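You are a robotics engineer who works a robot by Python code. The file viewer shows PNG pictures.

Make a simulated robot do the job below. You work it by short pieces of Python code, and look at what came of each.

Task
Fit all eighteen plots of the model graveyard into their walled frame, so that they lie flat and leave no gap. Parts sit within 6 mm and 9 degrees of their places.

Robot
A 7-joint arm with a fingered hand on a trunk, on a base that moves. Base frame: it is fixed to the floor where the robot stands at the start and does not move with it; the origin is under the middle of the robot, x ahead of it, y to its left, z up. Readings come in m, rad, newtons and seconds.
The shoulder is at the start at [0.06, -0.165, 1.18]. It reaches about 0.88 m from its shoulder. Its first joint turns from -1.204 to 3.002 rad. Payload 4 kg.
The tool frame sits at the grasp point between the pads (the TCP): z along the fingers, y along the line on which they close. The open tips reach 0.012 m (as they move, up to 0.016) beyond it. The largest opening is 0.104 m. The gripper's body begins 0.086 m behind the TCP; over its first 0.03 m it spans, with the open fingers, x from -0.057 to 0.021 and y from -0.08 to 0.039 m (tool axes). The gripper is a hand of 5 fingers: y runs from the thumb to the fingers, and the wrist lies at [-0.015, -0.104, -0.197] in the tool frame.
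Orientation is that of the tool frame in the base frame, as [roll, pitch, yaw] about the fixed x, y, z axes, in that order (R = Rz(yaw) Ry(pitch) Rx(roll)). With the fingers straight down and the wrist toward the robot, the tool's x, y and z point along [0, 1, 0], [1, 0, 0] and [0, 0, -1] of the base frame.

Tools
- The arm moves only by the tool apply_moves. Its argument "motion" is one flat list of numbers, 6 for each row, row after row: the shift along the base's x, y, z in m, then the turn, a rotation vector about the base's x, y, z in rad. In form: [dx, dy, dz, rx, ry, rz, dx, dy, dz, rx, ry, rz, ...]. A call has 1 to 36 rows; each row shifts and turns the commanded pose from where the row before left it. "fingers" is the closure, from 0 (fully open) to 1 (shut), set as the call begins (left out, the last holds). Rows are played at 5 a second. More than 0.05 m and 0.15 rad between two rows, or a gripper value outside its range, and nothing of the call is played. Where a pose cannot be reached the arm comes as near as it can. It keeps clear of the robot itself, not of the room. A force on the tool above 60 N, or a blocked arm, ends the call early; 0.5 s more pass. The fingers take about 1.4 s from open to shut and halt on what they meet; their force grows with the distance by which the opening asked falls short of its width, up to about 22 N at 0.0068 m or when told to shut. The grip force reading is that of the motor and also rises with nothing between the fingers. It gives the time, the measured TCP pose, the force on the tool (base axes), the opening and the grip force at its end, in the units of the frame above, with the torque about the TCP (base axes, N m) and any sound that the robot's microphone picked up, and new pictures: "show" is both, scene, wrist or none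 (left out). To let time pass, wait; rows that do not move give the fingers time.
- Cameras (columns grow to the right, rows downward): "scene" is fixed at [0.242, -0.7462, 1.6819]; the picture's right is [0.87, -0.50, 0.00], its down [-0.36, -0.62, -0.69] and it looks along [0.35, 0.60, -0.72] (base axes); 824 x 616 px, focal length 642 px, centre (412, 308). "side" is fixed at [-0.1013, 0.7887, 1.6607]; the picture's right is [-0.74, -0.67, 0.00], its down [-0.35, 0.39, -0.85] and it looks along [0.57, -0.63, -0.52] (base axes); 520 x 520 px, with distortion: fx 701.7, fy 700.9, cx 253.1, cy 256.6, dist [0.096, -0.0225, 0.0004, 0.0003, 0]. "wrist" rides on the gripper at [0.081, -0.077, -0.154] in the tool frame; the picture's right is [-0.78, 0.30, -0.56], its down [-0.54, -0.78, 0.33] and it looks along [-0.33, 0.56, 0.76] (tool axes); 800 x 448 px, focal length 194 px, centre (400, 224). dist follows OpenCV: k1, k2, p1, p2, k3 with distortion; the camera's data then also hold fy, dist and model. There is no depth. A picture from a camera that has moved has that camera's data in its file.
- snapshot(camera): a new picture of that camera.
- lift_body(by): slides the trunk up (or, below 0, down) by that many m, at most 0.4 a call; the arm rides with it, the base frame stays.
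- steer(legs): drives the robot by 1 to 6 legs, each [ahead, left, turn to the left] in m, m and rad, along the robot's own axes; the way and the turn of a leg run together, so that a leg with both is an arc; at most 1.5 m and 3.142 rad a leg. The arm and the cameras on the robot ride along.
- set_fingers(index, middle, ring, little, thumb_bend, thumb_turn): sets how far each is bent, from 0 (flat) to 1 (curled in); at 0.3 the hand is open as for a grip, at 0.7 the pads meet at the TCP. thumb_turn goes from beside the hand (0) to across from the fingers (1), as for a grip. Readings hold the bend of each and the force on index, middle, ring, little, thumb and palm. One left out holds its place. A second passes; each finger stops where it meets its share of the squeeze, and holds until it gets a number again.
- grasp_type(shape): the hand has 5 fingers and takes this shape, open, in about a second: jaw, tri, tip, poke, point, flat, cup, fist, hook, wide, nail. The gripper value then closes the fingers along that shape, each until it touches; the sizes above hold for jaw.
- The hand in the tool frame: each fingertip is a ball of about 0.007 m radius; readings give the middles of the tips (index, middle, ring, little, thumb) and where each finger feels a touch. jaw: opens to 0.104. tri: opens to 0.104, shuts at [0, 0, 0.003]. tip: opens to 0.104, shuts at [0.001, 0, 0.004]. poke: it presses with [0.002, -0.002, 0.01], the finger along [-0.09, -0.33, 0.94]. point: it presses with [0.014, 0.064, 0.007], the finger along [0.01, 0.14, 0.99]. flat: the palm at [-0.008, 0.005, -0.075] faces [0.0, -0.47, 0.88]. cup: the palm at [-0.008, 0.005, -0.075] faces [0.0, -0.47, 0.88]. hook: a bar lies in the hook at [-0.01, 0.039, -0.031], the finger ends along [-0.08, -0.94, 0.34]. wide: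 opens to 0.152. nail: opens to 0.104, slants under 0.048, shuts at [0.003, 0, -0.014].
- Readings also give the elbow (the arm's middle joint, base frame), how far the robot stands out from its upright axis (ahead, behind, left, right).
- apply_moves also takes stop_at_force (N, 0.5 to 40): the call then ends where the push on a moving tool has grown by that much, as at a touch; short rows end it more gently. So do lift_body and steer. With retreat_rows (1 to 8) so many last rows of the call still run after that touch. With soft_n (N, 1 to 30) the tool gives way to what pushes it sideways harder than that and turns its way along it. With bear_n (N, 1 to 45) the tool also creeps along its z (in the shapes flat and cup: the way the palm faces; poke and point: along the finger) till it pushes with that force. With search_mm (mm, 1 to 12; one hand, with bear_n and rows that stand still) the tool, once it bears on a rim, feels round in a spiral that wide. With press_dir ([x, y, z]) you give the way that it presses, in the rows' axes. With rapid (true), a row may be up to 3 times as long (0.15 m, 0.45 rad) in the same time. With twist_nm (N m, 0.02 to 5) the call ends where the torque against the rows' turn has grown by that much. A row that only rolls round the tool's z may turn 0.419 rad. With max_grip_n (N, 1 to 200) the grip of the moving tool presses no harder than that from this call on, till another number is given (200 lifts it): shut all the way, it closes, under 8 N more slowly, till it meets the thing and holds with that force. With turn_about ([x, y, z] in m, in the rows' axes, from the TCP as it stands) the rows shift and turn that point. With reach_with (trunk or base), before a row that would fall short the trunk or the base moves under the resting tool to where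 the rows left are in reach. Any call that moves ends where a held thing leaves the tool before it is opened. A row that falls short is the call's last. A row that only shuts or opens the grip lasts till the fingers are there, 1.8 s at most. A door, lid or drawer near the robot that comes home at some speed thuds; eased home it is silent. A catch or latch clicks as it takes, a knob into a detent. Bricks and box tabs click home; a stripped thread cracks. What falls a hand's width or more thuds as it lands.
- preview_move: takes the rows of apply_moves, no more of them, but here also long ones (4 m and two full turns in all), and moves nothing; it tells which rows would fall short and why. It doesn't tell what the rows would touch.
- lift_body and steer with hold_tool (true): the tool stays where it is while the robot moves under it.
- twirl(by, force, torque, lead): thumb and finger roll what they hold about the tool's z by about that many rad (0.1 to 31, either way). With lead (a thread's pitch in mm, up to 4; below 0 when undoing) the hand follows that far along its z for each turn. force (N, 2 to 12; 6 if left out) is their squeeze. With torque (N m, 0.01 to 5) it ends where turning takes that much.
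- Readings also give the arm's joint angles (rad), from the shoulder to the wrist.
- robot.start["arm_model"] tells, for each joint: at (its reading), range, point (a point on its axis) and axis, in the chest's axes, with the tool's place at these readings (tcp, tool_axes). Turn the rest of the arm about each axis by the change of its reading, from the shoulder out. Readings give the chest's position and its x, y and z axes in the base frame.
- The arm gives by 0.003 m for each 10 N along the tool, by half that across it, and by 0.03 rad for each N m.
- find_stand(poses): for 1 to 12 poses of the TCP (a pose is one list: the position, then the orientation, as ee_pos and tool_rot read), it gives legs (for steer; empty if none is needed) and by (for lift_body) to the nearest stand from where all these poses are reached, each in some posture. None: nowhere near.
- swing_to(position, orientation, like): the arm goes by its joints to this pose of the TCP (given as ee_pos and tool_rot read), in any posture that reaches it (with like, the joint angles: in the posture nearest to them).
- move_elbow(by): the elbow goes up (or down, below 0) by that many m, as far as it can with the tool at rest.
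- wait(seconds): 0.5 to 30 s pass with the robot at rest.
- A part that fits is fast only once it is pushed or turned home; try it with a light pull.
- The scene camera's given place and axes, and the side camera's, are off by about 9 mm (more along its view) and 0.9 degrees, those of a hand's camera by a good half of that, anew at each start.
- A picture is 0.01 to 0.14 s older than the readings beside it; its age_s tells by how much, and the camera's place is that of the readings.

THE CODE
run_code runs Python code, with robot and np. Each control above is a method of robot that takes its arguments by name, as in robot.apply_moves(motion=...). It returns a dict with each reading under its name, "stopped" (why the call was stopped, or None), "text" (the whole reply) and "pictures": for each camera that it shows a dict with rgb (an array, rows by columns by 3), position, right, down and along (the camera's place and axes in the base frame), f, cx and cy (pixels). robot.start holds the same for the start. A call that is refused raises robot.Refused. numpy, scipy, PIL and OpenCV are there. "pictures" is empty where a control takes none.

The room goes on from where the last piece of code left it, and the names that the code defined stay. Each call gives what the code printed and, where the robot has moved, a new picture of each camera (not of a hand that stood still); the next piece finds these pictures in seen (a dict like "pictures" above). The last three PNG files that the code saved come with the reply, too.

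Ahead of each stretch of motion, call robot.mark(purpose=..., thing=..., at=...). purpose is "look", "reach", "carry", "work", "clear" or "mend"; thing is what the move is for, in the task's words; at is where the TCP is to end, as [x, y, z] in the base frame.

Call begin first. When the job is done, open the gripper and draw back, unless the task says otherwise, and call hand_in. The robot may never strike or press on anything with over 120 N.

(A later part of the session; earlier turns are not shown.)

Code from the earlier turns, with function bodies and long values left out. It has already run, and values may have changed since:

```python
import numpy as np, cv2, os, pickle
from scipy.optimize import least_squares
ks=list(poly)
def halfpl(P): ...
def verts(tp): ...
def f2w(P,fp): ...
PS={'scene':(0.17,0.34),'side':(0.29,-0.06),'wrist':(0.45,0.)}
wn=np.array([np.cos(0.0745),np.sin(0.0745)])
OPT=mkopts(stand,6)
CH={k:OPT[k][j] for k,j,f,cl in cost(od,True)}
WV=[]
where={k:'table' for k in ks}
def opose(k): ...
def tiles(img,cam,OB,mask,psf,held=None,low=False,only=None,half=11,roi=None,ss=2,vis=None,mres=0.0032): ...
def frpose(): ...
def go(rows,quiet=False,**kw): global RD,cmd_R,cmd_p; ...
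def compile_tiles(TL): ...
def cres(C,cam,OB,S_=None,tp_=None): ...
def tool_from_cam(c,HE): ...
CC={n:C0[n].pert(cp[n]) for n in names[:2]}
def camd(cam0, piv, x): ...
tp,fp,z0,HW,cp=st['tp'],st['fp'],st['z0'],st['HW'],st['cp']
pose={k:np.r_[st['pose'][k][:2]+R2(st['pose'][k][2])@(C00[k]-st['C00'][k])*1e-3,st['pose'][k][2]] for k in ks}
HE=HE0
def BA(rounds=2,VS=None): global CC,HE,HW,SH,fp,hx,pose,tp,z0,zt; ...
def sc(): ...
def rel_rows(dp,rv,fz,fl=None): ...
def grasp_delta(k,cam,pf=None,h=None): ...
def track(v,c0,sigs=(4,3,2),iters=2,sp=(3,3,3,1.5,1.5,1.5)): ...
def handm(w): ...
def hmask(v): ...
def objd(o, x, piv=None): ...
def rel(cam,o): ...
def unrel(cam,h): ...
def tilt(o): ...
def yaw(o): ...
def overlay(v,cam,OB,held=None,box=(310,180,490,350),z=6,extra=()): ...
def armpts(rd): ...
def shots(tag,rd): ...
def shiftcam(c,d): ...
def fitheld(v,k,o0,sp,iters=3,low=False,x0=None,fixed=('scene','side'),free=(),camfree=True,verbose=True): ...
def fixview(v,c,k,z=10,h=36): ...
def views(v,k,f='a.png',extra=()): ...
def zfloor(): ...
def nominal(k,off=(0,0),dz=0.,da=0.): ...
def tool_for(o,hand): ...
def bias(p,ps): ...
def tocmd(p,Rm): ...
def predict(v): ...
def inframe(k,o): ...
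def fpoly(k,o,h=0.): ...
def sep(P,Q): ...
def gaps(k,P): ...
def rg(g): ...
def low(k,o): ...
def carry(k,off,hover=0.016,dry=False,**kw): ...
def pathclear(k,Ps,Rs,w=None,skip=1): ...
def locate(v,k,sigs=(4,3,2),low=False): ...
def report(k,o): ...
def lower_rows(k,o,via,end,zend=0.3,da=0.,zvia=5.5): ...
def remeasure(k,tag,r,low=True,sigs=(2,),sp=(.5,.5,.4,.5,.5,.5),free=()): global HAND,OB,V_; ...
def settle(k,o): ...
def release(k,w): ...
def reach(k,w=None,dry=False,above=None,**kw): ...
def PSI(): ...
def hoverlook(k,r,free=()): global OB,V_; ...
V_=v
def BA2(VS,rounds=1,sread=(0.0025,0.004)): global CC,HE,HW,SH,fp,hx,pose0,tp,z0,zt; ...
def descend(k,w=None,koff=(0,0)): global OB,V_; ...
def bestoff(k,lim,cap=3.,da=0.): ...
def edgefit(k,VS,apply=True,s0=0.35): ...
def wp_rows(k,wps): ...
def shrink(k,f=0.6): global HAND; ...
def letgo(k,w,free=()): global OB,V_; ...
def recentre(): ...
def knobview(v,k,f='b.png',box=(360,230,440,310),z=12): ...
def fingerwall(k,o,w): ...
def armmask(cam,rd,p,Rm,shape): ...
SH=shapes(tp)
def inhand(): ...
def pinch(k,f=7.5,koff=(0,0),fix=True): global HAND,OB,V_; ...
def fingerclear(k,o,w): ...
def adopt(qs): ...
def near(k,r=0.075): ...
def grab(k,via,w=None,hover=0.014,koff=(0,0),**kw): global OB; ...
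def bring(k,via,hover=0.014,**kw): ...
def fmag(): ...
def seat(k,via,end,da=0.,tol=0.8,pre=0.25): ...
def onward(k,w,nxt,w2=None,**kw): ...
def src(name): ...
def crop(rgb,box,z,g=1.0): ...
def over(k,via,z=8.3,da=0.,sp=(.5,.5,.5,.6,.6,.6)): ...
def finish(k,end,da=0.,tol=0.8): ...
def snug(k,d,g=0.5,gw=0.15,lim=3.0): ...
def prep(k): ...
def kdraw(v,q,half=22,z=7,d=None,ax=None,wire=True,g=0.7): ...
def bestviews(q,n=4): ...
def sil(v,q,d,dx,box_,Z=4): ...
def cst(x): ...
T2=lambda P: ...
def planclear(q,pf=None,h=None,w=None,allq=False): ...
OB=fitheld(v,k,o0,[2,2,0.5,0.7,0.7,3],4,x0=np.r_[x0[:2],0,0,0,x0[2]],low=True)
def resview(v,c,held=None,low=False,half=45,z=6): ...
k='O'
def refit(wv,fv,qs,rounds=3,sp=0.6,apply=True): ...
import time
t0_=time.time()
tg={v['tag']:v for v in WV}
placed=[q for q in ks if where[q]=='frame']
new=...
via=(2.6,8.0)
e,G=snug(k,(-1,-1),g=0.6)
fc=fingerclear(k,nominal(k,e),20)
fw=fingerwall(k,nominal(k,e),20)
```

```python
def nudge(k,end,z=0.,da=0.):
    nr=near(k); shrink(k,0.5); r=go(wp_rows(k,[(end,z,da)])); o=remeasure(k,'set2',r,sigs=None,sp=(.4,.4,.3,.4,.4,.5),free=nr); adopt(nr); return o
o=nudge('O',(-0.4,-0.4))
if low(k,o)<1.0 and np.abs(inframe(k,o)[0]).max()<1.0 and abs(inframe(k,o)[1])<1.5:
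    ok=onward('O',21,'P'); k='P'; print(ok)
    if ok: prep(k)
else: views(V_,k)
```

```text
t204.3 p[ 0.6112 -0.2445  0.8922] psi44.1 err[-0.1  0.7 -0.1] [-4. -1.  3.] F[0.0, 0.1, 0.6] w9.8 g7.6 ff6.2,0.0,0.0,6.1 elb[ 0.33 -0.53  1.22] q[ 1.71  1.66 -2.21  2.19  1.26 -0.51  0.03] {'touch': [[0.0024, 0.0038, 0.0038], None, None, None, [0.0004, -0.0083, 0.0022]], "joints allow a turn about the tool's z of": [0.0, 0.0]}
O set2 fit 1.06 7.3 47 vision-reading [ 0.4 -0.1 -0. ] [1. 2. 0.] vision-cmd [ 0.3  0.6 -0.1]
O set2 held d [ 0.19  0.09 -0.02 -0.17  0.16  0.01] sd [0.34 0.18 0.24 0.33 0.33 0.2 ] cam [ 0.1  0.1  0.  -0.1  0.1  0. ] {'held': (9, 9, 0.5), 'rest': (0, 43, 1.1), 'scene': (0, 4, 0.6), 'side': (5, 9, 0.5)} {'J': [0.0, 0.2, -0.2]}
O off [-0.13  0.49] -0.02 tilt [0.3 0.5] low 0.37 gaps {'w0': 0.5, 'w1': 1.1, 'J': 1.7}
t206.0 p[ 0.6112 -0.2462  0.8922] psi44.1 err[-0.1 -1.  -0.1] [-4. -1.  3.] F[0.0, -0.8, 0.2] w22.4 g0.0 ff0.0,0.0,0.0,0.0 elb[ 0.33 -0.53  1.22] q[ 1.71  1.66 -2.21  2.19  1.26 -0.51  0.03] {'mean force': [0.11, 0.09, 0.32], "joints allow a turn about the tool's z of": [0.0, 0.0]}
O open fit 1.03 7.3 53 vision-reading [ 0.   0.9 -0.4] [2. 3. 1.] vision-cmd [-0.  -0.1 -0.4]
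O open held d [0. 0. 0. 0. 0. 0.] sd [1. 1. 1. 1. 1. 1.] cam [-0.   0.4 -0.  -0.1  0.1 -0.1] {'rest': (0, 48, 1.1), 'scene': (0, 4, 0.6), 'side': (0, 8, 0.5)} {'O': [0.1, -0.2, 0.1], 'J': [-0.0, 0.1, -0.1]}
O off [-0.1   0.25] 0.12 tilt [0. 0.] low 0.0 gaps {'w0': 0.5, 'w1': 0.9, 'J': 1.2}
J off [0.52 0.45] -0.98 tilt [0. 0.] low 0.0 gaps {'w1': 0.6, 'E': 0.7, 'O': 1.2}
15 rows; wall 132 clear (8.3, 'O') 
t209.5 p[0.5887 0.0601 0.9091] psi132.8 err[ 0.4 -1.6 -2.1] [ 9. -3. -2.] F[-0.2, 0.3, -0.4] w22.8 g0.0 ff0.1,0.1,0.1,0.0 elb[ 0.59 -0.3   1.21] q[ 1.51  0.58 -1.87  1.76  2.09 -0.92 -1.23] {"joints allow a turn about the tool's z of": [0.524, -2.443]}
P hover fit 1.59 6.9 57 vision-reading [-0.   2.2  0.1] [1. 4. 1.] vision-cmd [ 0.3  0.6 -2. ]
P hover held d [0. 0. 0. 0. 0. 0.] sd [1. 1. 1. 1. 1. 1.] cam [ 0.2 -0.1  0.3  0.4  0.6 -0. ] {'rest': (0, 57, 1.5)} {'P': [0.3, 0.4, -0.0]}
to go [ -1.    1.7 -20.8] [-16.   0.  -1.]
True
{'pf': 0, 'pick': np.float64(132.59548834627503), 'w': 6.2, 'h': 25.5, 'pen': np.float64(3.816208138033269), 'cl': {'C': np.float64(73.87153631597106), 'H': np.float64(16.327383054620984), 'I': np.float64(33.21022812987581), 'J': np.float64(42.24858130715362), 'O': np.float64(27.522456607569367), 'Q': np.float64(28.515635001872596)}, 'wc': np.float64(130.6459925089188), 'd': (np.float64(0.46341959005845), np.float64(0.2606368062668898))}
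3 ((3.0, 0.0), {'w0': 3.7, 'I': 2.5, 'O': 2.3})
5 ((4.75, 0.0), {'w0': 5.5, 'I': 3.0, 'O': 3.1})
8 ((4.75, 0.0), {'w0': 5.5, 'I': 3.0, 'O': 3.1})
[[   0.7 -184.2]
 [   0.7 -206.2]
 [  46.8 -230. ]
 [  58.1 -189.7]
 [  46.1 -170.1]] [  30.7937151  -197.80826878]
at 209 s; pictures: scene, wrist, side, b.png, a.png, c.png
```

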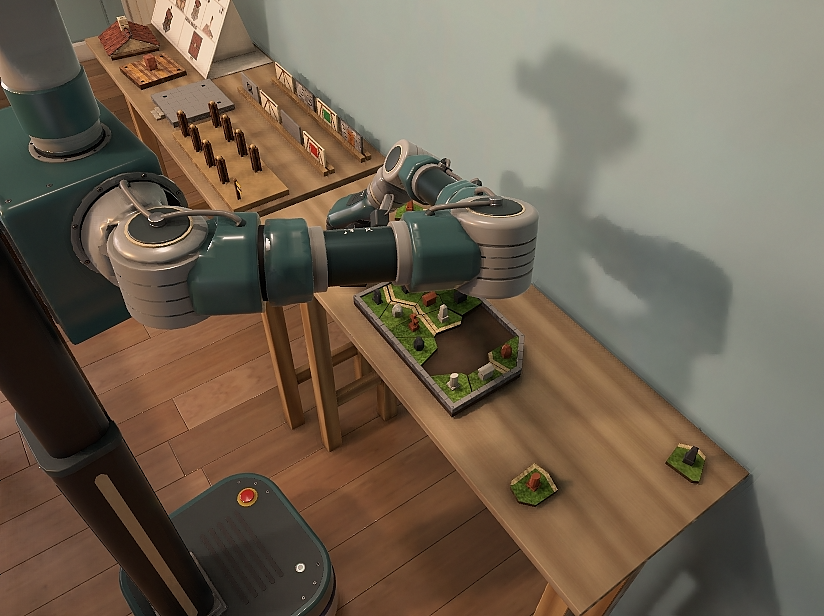

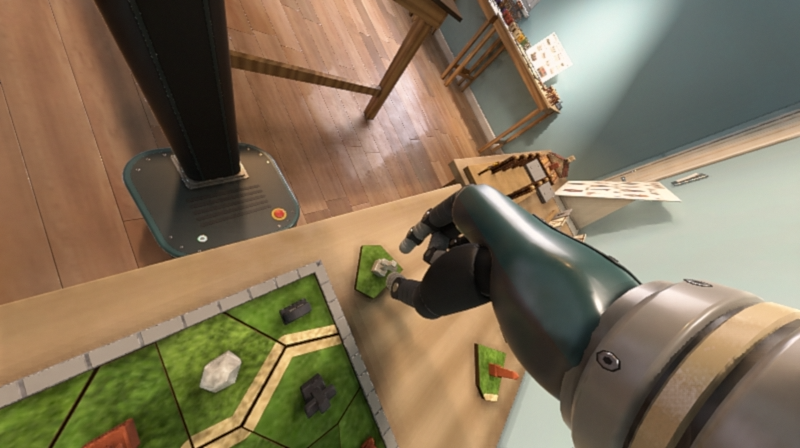

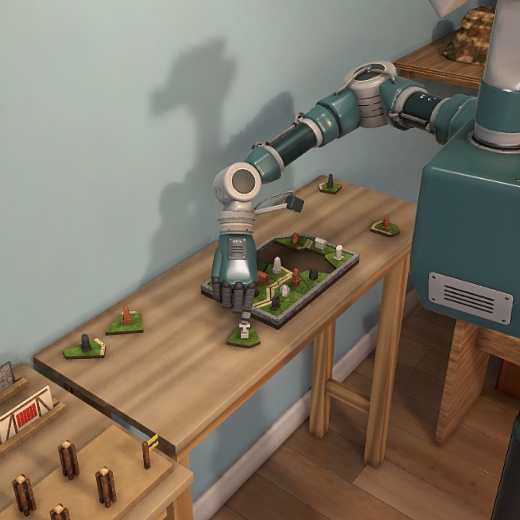

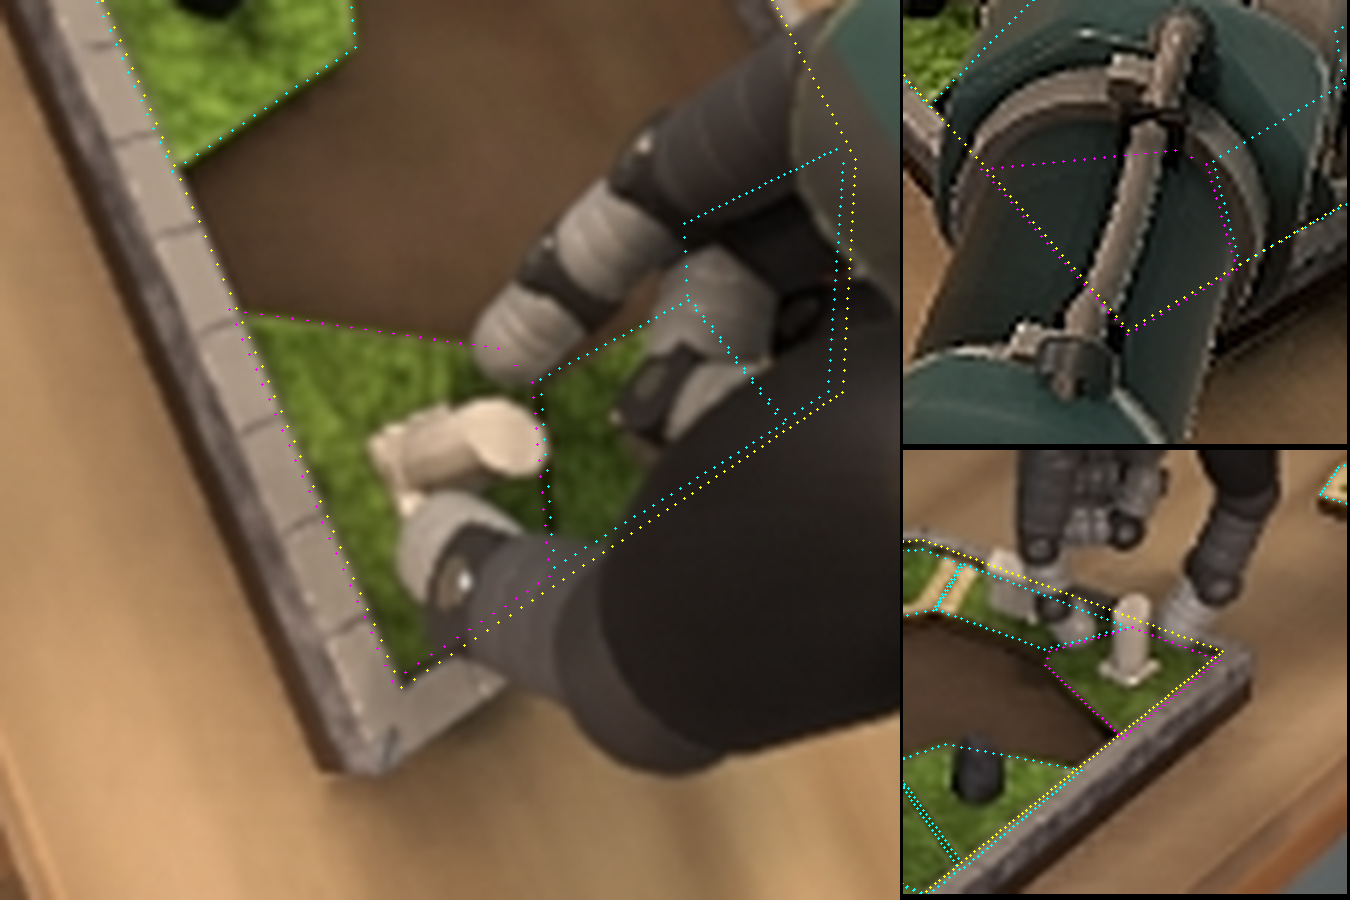

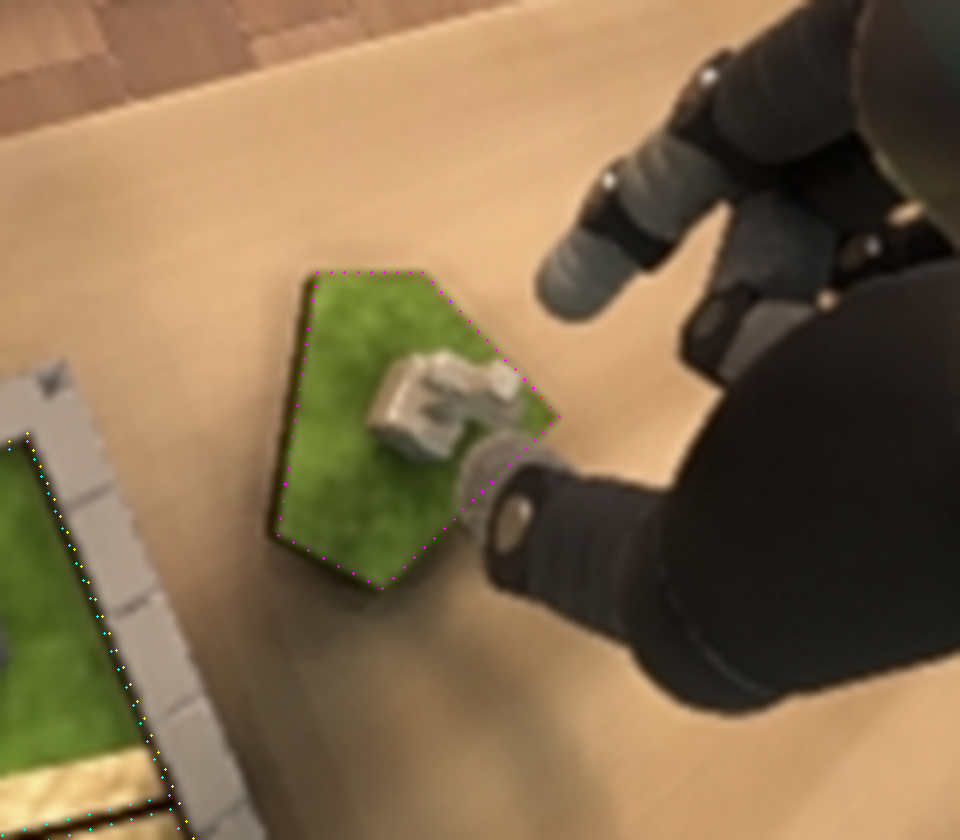

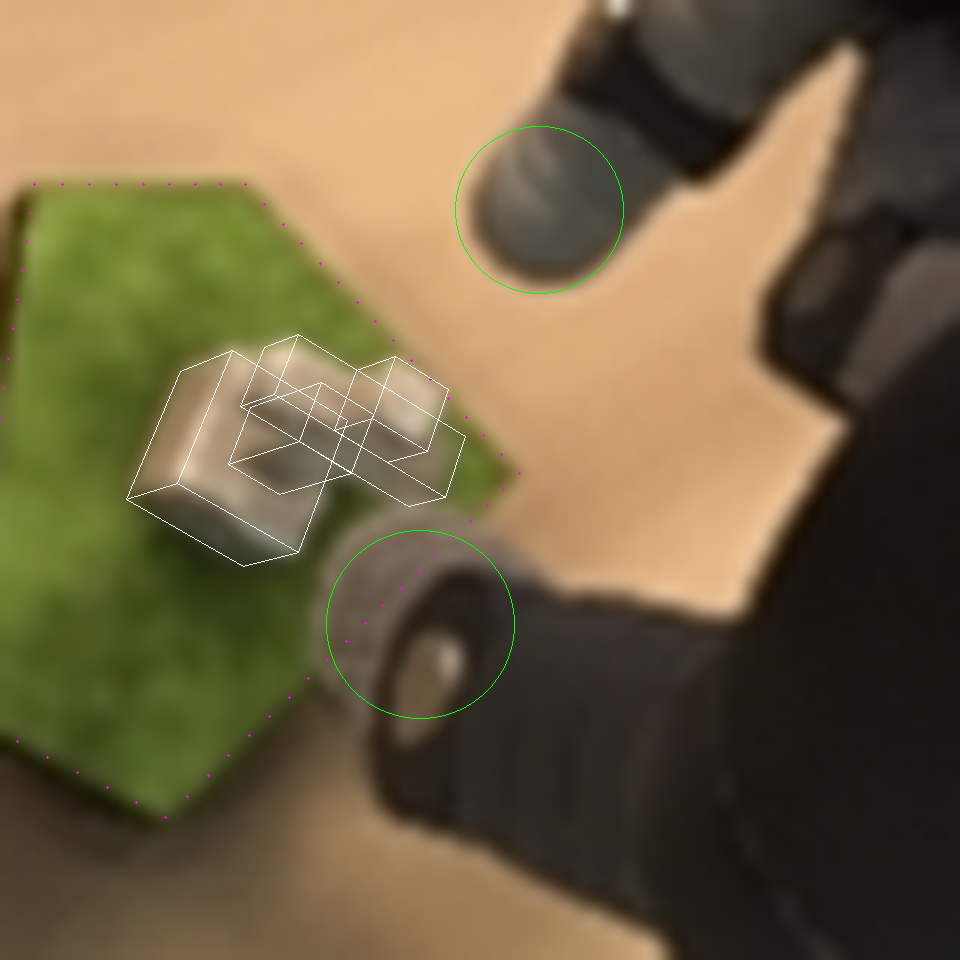

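```python
pose['J']=np.r_[new['J'][1][:2],yaw(new['J'])]
o=grab('P',(6.0,0.0),hover=0.013)
```

```text
t210.8 p[0.5881 0.062  0.89  ] psi132.9 err[ 0.7 -1.4 -0.4] [3. 1. 0.] F[0.5, 0.1, -0.8] w22.8 g0.1 ff0.0,0.0,0.0,0.0 elb[ 0.6  -0.29  1.2 ] q[ 1.48  0.55 -1.88  1.73  2.06 -0.92 -1.23] {"joints allow a turn about the tool's z of": [0.524, -2.443]}
P down fit 1.4 7.0 54 vision-reading [-0.2  2.6 -0.6] [ 5.  7. -1.] vision-cmd [ 0.5  1.2 -1. ]
left to go, tool axes [ 0.5 -0.6  0.7] [ 4. -3. -1.]
P edges [0.01 0.12 0.01 0.07 0.06] pose [ 0.08 -0.   -0.19]
t212.5 p[0.5894 0.0621 0.8884] psi132.3 err[ 1.9 -0.5 -1.3] [ 3. -5. -3.] F[0.5, -0.3, -0.2] w2.2 g6.9 ff7.1,0.0,0.0,7.3 elb[ 0.6  -0.3   1.19] q[ 1.48  0.56 -1.88  1.74  2.05 -0.9  -1.22] {'mean force': [-0.21, -0.18, 0.23], 'touch': [[0.001, 0.0021, 0.0041], None, None, None, [0.0002, -0.0043, 0.0019]], "joints allow a turn about the tool's z of": [0.524, -2.443]}
P shut fit 1.45 7.3 47 vision-reading [-0.7  2.3 -0.2] [6. 8. 1.] vision-cmd [ 1.2  1.8 -1.5]
P shut held d [ 1.42 -1.96  0.3  -0.96 -0.48  1.99] sd [0.08 0.18 0.25 0.27 0.25 0.14] cam [-0.1 -0.  -0.1 -0.1 -0.2  0.1] {'held': (7, 7, 0.3), 'rest': (0, 47, 1.5), 'scene': (0, 1, 0.3), 'side': (6, 10, 0.5)} {}
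tilt [-1.   1.8] lowest corner over table 0.01 in hand [ 1.5 -2.2 27. ] [0.002, 0.0051, 0.0037] [-0.0004, -0.0099, 0.0028]
22 rows; wall 134 clear (15.8, 'O') 
t217.5 p[ 0.6224 -0.2001  0.9092] psi1.1 err[-0.5 -0.8 -2.6] [-1.  1.  7.] F[-0.6, 0.4, -0.4] w0.0 g7.8 ff7.3,0.0,0.0,7.3 elb[ 0.42 -0.5   1.22] q[ 1.58  1.35 -2.13  2.42  0.43 -1.15  1.59] {'touch': [[0.0025, 0.002, 0.004], None, None, None, [0.0014, -0.0044, 0.0027]], "joints allow a turn about the tool's z of": [1.571, -4.363]}
P over fit 1.28 7.2 68 vision-reading [ 0.4 -0.2  0.5] [-1.  4.  0.] vision-cmd [-0.1 -1.  -2.1]
P over held d [-0.58  1.08  0.22 -0.53  0.11 -0.97] sd [0.21 0.2  0.45 0.39 0.28 0.19] cam [-0.   0.1 -0.1 -0.2 -0.4 -0. ] {'held': (8, 8, 0.9), 'rest': (0, 68, 1.2), 'scene': (0, 4, 0.4), 'side': (4, 11, 0.6)} {'I': [0.2, 0.3, -0.4], 'O': [-0.3, -0.2, 0.2]}
P off [5.32 0.65] -1.45 tilt [0.4 1.1] low 10.29 gaps {'w0': 5.8, 'I': 2.0, 'O': 3.1}
[ 2.5 -2.8 26.6] {'I': (array([-0.01,  0.84]), -0.11), 'O': (array([-0.43,  0.06]), 0.58)}
at 218 s; pictures: scene, wrist, side, c.png, a.png, b.png
```

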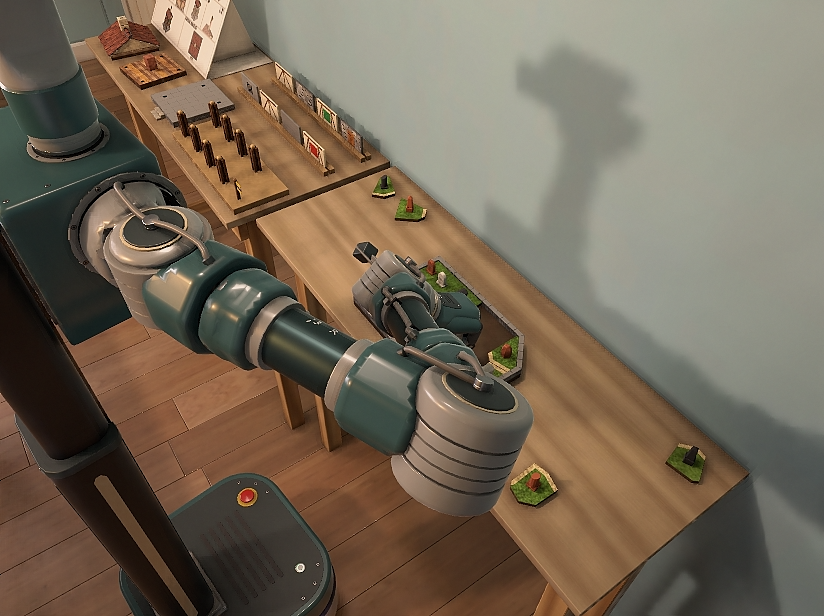

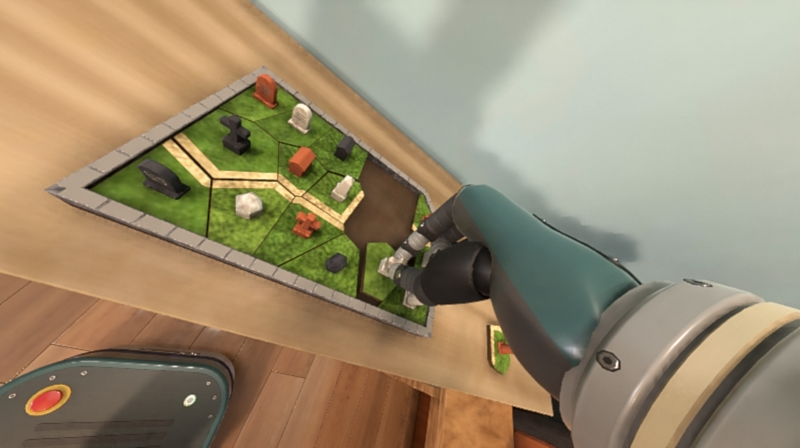

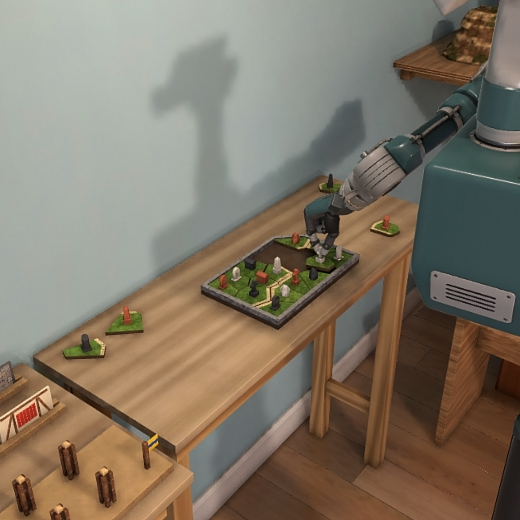

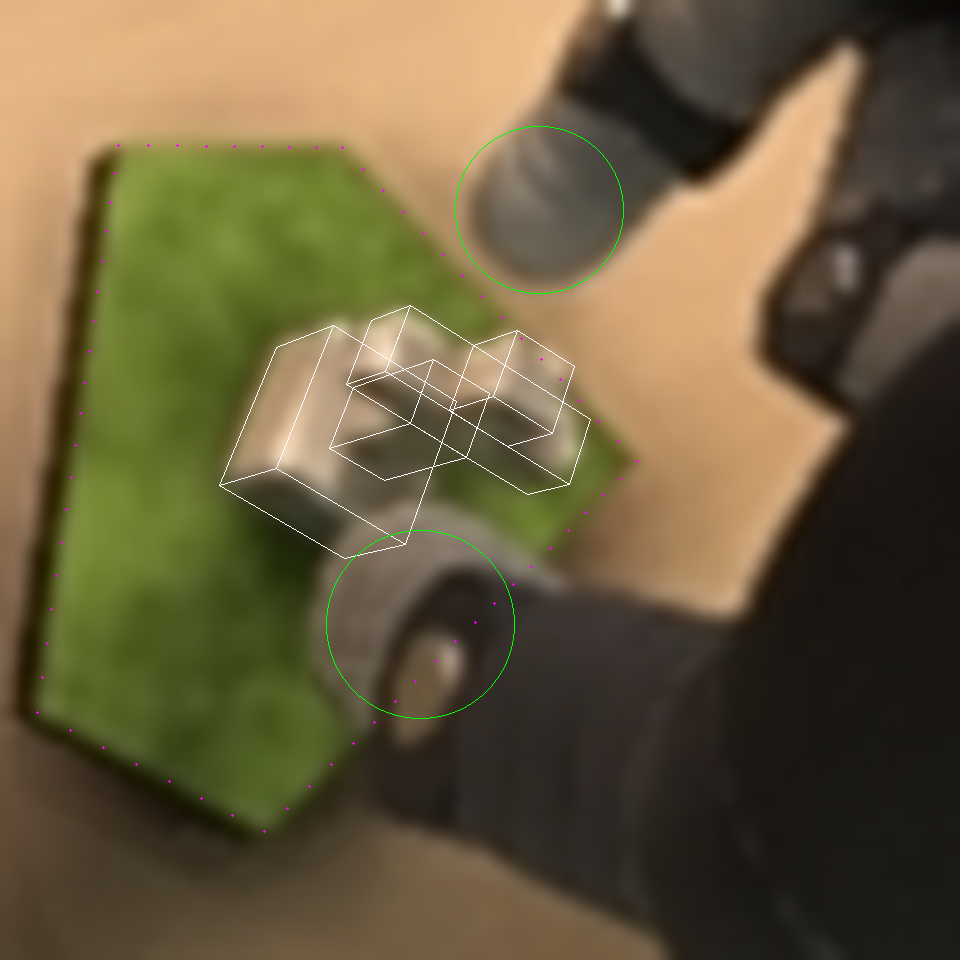

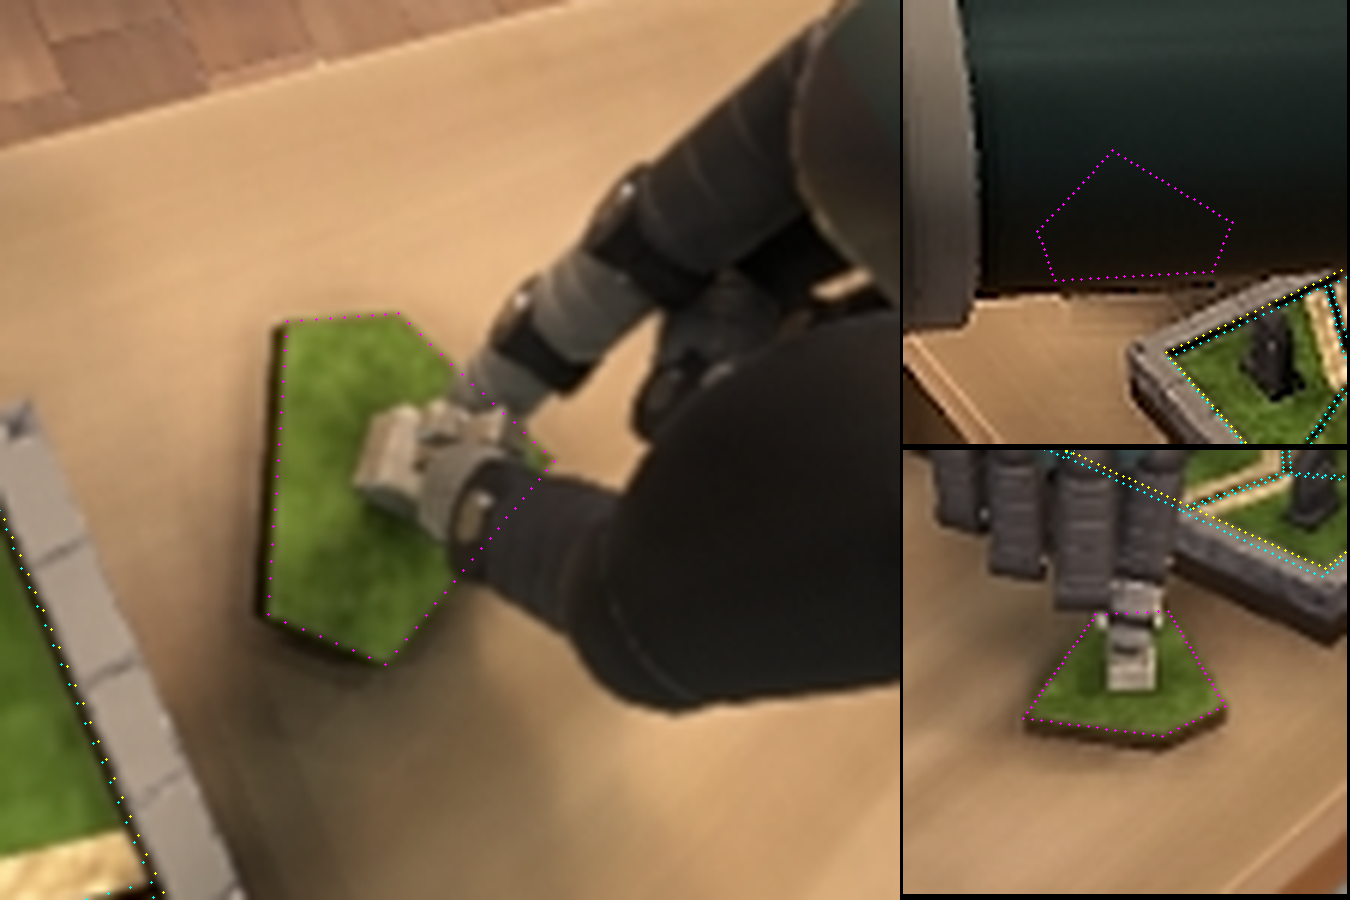

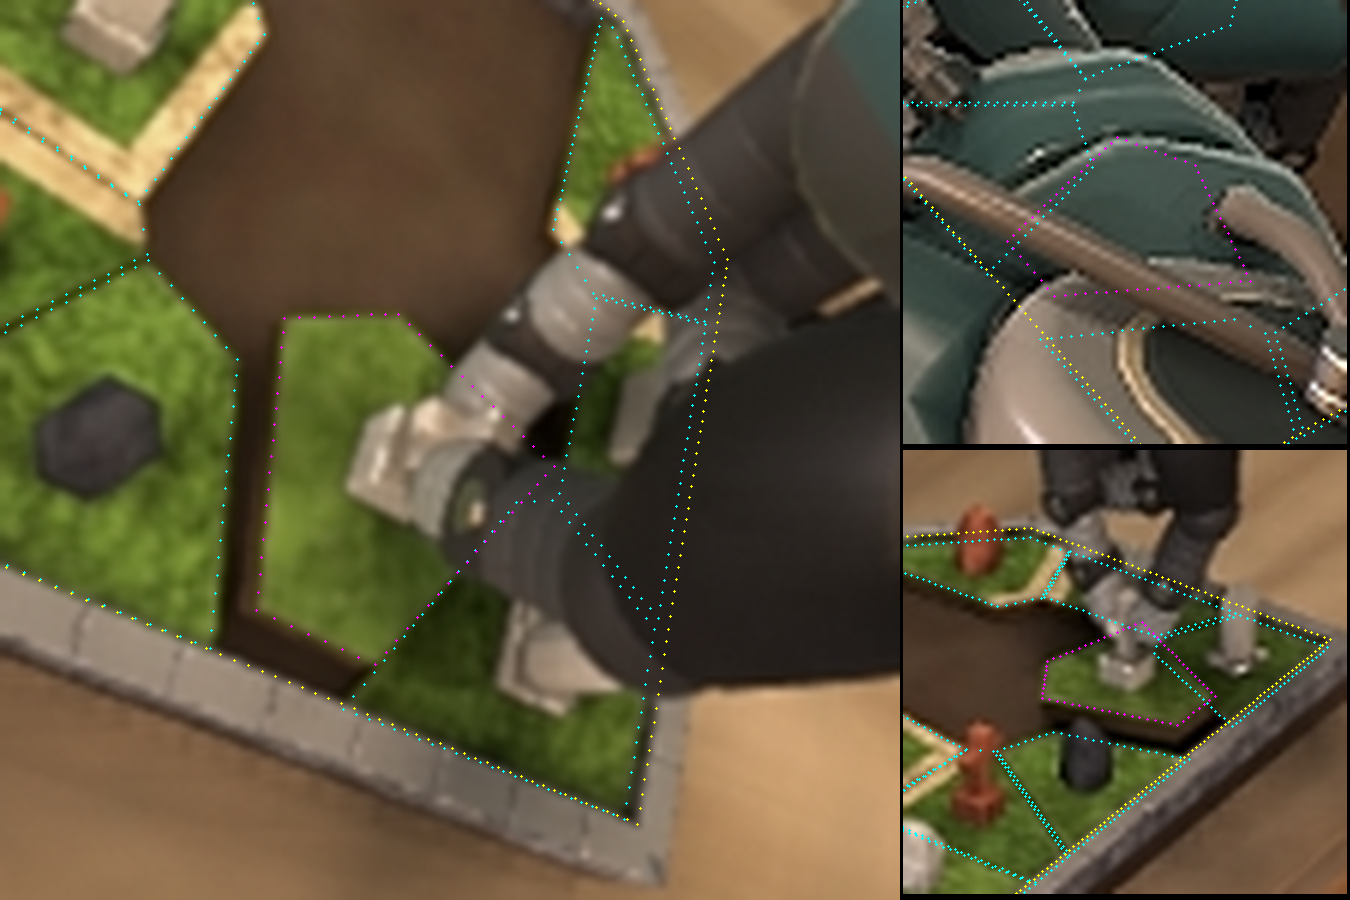

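```python
via=(5.5,0.3); e=np.array([-0.6,0.4]); print(rg(gaps(k,SH[k]+np.array(via))),rg(gaps(k,SH[k]+e)))
fc=fingerclear(k,nominal(k,e),16); fw=fingerwall(k,nominal(k,e),16); print(fc,fw)
if min(fc.values())>2 and fw>0.5: print(seat(k,via,e,pre=0.42))
```

```text
{'w0': 6.2, 'I': 3.4, 'O': 3.8} {'w0': 0.1, 'I': 1.5, 'O': 1.1}
{'I': 35.1, 'J': 40.0, 'O': 28.3} 19.4
gaps via {'w0': 6.2, 'I': 3.4, 'O': 3.8} end {'w0': 0.1, 'I': 1.5, 'O': 1.1} fingers {'I': 34.7, 'J': 40.2, 'O': 28.5} 22.6
t218.7 p[ 0.6194 -0.2017  0.9008] psi2.3 err[-0.1 -1.5 -1.5] [-5. -1.  4.] F[0.0, -1.1, -0.9] w0.0 g7.7 ff7.4,0.1,0.0,7.2 elb[ 0.42 -0.5   1.22] q[ 1.55  1.37 -2.14  2.41  0.38 -1.11  1.6 ] {'touch': [[0.0024, 0.0026, 0.0037], None, None, None, [0.0004, -0.0044, 0.0034]], "joints allow a turn about the tool's z of": [1.571, -0.698]}
P low fit 1.1 7.6 69 vision-reading [-0.5  0.  -0.8] [-1.  4.  0.] vision-cmd [-0.6 -1.5 -2.2]
P low held d [ 0.    0.1   0.07 -0.17  0.26 -0.07] sd [0.14 0.15 0.29 0.3  0.23 0.15] cam [ 0.   0.  -0.1 -0.1 -0.3  0. ] {'held': (8, 8, 0.9), 'rest': (0, 69, 1.1), 'scene': (0, 5, 0.5), 'side': (3, 11, 0.5)} {'I': [0.2, -0.0, 0.1], 'O': [0.2, 0.2, -0.2]}
P off [ 1.44 -0.15] -0.3 tilt [0.5 0.5] low 1.09 gaps {'w0': 2.1, 'I': 2.6, 'O': 1.3}
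t219.4 p[ 0.6168 -0.2     0.8994] psi2.2 err[-0.5 -0.1 -1.4] [-1.  2. -2.] F[-0.3, 0.1, 0.3] w0.0 g7.4 ff7.1,0.0,0.0,7.4 elb[ 0.42 -0.5   1.22] q[ 1.55  1.38 -2.14  2.42  0.36 -1.1   1.6 ] {'touch': [[0.0022, 0.0019, 0.0035], None, None, None, [0.0005, -0.0037, 0.0034]], "joints allow a turn about the tool's z of": [1.571, -0.698]}
P set fit 1.28 8.2 68 vision-reading [ 0.2 -0.5 -0.2] [-2.  2.  1.] vision-cmd [-0.4 -0.6 -1.6]
P set held d [ 0.41 -0.54  0.21 -0.33  0.05 -0.05] sd [0.16 0.15 0.27 0.34 0.25 0.19] cam [ 0.2 -0.2  0.   0.1 -0.2  0. ] {'held': (8, 8, 0.7), 'rest': (0, 68, 1.1), 'scene': (0, 4, 0.4), 'side': (3, 11, 0.5)} {'I': [-0.1, -0.2, 0.1], 'O': [0.0, 0.1, 0.1]}
P off [0.03 0.76] -0.42 tilt [0.2 0.4] low 0.67 gaps {'w0': 0.7, 'I': 1.0, 'O': 1.3}
True
at 219 s; pictures: scene, wrist, side, a.png
```

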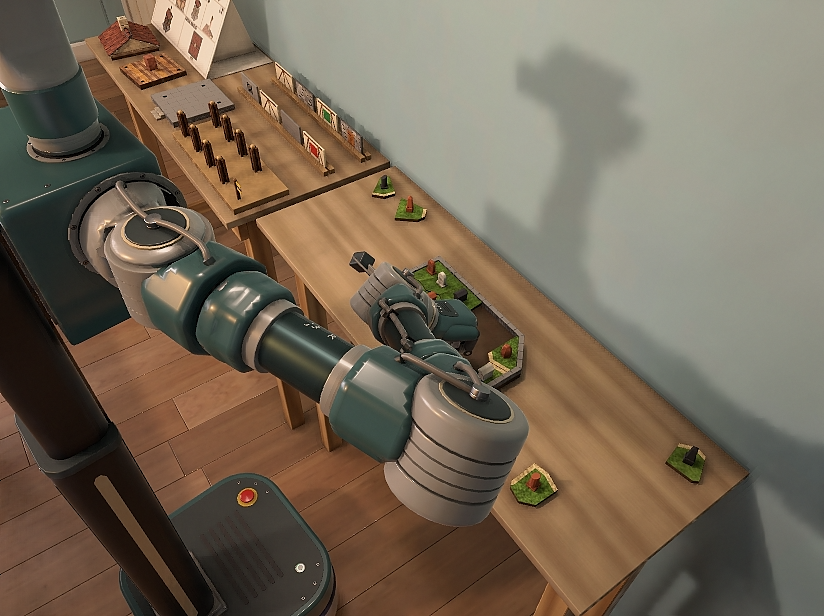

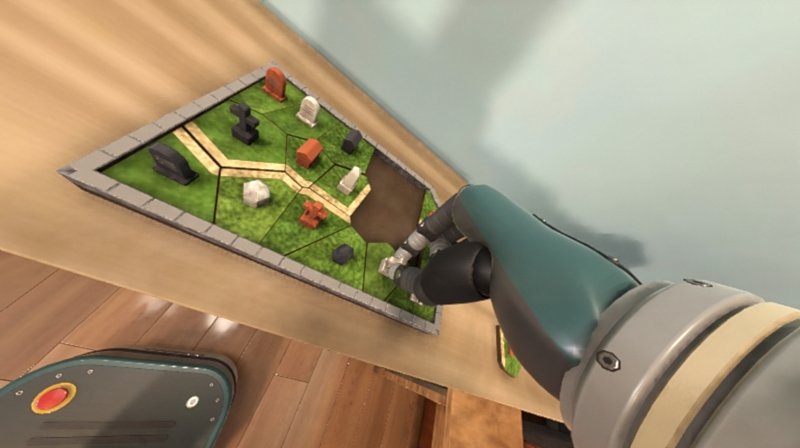

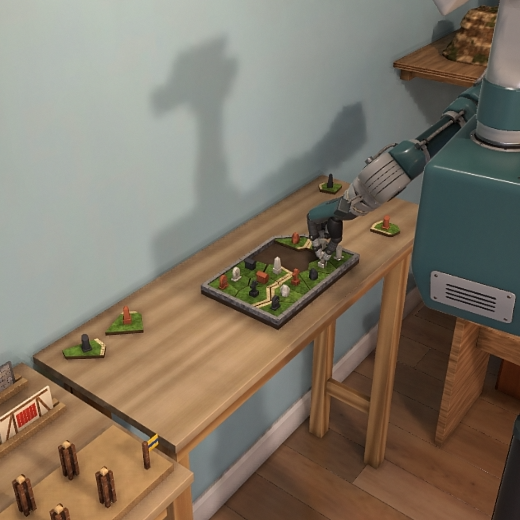

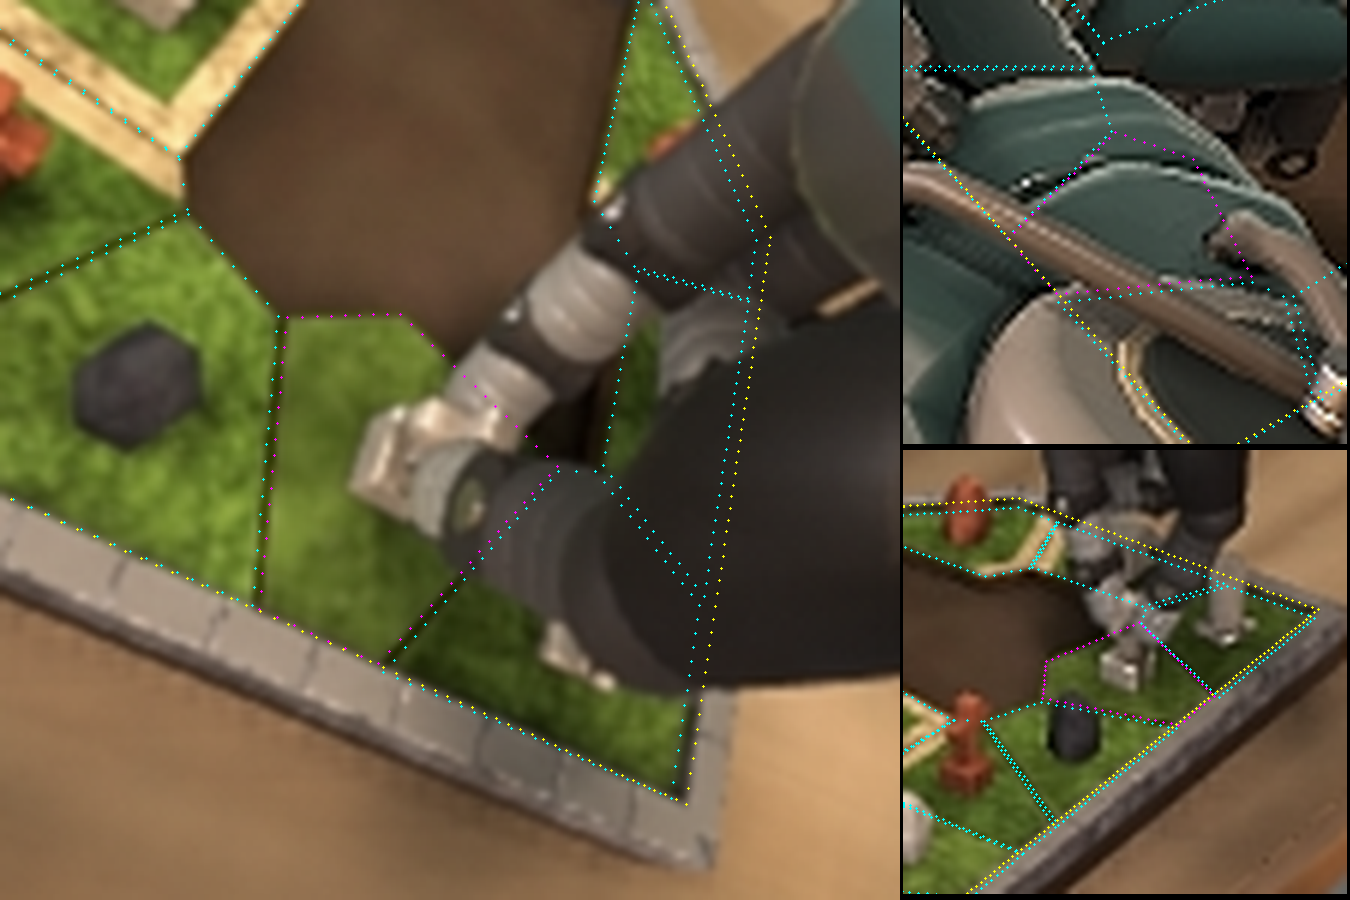

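```python
import itertools
from scipy.optimize import linprog
Vf=verts(tp); Ff=np.array([Vf['c%d'%i] for i in range(5)])
def cons():
    """linear gap model: (a,b,normal from a to b, gap at nominal offsets)"""
    cur={q:(fpoly(q,opose(q)) if where[q]=='frame' else SH[q]) for q in ks}; cur['P']=fpoly('P',OB['P']); out=[]
    for a in 'ABHQ':
        for i,(n,c) in enumerate(zip(*halfpl(Ff))):
            d=(c-SH[a]@n).min()
            if d<4: out.append((a,'w',n,d))
        for b in ks:
            if b==a or (b in 'ABHQ' and b<a) or sep(SH[a],SH[b])>2: continue
            N_,c_=halfpl(SH[a]); i=np.argmax([(SH[b]@n).min()-c for n,c in zip(N_,c_)]); out.append((a,b,N_[i],sep(SH[a],cur[b])))
    return out
CN=cons(); print([(a,b,n.round(2).tolist(),round(d,1)) for a,b,n,d in CN])
def plan(order,g=0.5,gw=0.3):
    # variables: final offsets (8), entry offsets (8), t
    ix={q:2*i for i,q in enumerate('ABHQ')}; A_=[];b_=[]
    def row(terms,rhs):
        r=np.zeros(17)
        for i,v in terms: r[i:i+len(np.atleast_1d(v))]+=v
        A_.append(r); b_.append(rhs)
    for a,b,n,d in CN:
        if b in ix:
            row([(ix[a],n),(ix[b],-n)],d-g)
            if order.index(a)>order.index(b): row([(8+ix[a],n),(ix[b],-n),(16,1.)],d)
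            else: row([(ix[a],n),(8+ix[b],-n),(16,1.)],d)
        else: row([(ix[a],n)],d-(gw if b=='w' else g)); row([(8+ix[a],n),(16,1.)],d)
    r=linprog(-np.eye(17)[16],np.array(A_),b_,bounds=[(-3,3)]*8+[(-8,8)]*8+[(0,5)]); return r.x
res=sorted([(round(plan(o)[16],2),''.join(o)) for o in itertools.permutations('ABHQ')],reverse=True); print(res)
for o in ['HAQB','BAHQ',res[0][1]]:
    x=plan(o); print(o,{q:(x[2*i:2*i+2].round(1).tolist(),x[8+2*i:10+2*i].round(1).tolist()) for i,q in enumerate('ABHQ')})
```

```text
[('A', 'w', [1.0, -0.0], np.float64(0.7)), ('A', 'B', [0.43, 0.9], np.float64(1.3)), ('A', 'E', [0.04, -1.0], np.float64(0.8)), ('A', 'H', [-0.96, -0.27], np.float64(1.3)), ('A', 'Q', [-0.92, 0.4], np.float64(1.3)), ('B', 'w', [1.0, -0.0], np.float64(0.7)), ('B', 'G', [-0.09, 1.0], np.float64(3.1)), ('B', 'N', [-0.69, 0.72], np.float64(1.1)), ('B', 'Q', [-1.0, -0.04], np.float64(1.3)), ('H', 'E', [0.85, -0.53], np.float64(1.1)), ('H', 'J', [0.04, -1.0], np.float64(1.4)), ('H', 'O', [-0.91, -0.42], np.float64(1.3)), ('H', 'P', [-0.96, 0.27], np.float64(1.3)), ('H', 'Q', [0.2, 0.98], np.float64(1.3)), ('Q', 'C', [-0.55, 0.84], np.float64(1.5)), ('Q', 'I', [-0.93, 0.37], np.float64(1.4)), ('Q', 'N', [0.13, 0.99], np.float64(0.5)), ('Q', 'P', [-0.85, -0.52], np.float64(0.7))]
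[(np.float64(1.06), 'QHBA'), (np.float64(1.06), 'QHAB'), (np.float64(1.06), 'QBHA'), (np.float64(1.06), 'QBAH'), (np.float64(1.06), 'QAHB'), (np.float64(1.06), 'QABH'), (np.float64(1.06), 'HQBA'), (np.float64(1.06), 'HQAB'), (np.float64(1.0), 'HBQA'), (np.float64(1.0), 'BQHA'), (np.float64(1.0), 'BQAH'), (np.float64(1.0), 'BHQA'), (np.float64(0.95), 'HBAQ'), (np.float64(0.95), 'HAQB'), (np.float64(0.95), 'HABQ'), (np.float64(0.95), 'BHAQ'), (np.float64(0.95), 'BAQH'), (np.float64(0.95), 'BAHQ'), (np.float64(0.95), 'AQHB'), (np.float64(0.95), 'AQBH'), (np.float64(0.95), 'AHQB'), (np.float64(0.95), 'AHBQ'), (np.float64(0.95), 'ABQH'), (np.float64(0.95), 'ABHQ')]
HAQB {'A': ([0.4, -0.3], [-0.2, 8.0]), 'B': ([0.4, 1.2], [-0.2, -0.3]), 'H': ([-0.4, -1.0], [-0.1, -0.5]), 'Q': ([-0.2, 0.0], [0.7, -0.5])}
BAHQ {'A': ([0.4, -0.3], [-8.0, 5.6]), 'B': ([0.4, 1.2], [-8.0, -8.0]), 'H': ([-0.4, -1.0], [-0.1, -0.5]), 'Q': ([-0.2, 0.0], [0.7, -0.5])}
QHBA {'A': ([-1.2, -0.4], [-0.3, 0.2]), 'B': ([0.4, 1.2], [-0.3, -1.9]), 'H': ([-0.4, -1.0], [-0.1, -0.2]), 'Q': ([-0.2, 0.0], [5.4, -8.0])}
at 219 s; pictures: none, as the robot has not moved
```

```python
letgo('P',17,near('P')); k='H'
for pf in (0,-10,-90):
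    old=dict(CH['H']); CH['H']['pf']=pf; CH['H']['pick']=29+pf; print(pf,end=' '); reach('H',w=20,dry=True); CH['H']=old
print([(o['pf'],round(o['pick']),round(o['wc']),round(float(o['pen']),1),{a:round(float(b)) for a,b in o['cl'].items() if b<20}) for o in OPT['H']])
print(src('wallmin')[1], wn)
```

```text
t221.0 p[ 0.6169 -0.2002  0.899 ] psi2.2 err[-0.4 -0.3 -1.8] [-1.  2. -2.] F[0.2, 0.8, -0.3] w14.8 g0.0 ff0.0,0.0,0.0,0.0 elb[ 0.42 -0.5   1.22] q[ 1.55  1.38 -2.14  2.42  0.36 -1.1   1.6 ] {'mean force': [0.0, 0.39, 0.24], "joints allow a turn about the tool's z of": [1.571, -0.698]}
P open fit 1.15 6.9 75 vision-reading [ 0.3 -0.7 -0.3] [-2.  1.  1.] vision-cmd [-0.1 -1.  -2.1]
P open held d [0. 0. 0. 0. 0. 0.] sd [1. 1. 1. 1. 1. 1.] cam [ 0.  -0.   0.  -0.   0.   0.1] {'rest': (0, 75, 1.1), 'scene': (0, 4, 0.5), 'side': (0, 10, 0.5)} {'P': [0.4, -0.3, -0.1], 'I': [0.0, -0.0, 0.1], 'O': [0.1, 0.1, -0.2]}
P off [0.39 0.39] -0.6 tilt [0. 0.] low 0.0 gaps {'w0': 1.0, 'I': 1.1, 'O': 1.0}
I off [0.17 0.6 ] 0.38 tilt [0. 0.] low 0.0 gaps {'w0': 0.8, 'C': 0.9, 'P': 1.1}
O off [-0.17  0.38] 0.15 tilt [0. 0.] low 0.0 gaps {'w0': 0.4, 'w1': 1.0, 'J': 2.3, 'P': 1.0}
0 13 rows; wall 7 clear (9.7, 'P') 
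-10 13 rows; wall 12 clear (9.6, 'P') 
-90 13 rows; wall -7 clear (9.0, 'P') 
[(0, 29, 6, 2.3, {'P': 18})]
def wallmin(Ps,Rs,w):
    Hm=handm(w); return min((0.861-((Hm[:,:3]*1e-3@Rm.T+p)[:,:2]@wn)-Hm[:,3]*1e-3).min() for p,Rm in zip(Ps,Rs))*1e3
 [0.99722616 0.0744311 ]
at 221 s; pictures: scene, wrist, side, b.png
```

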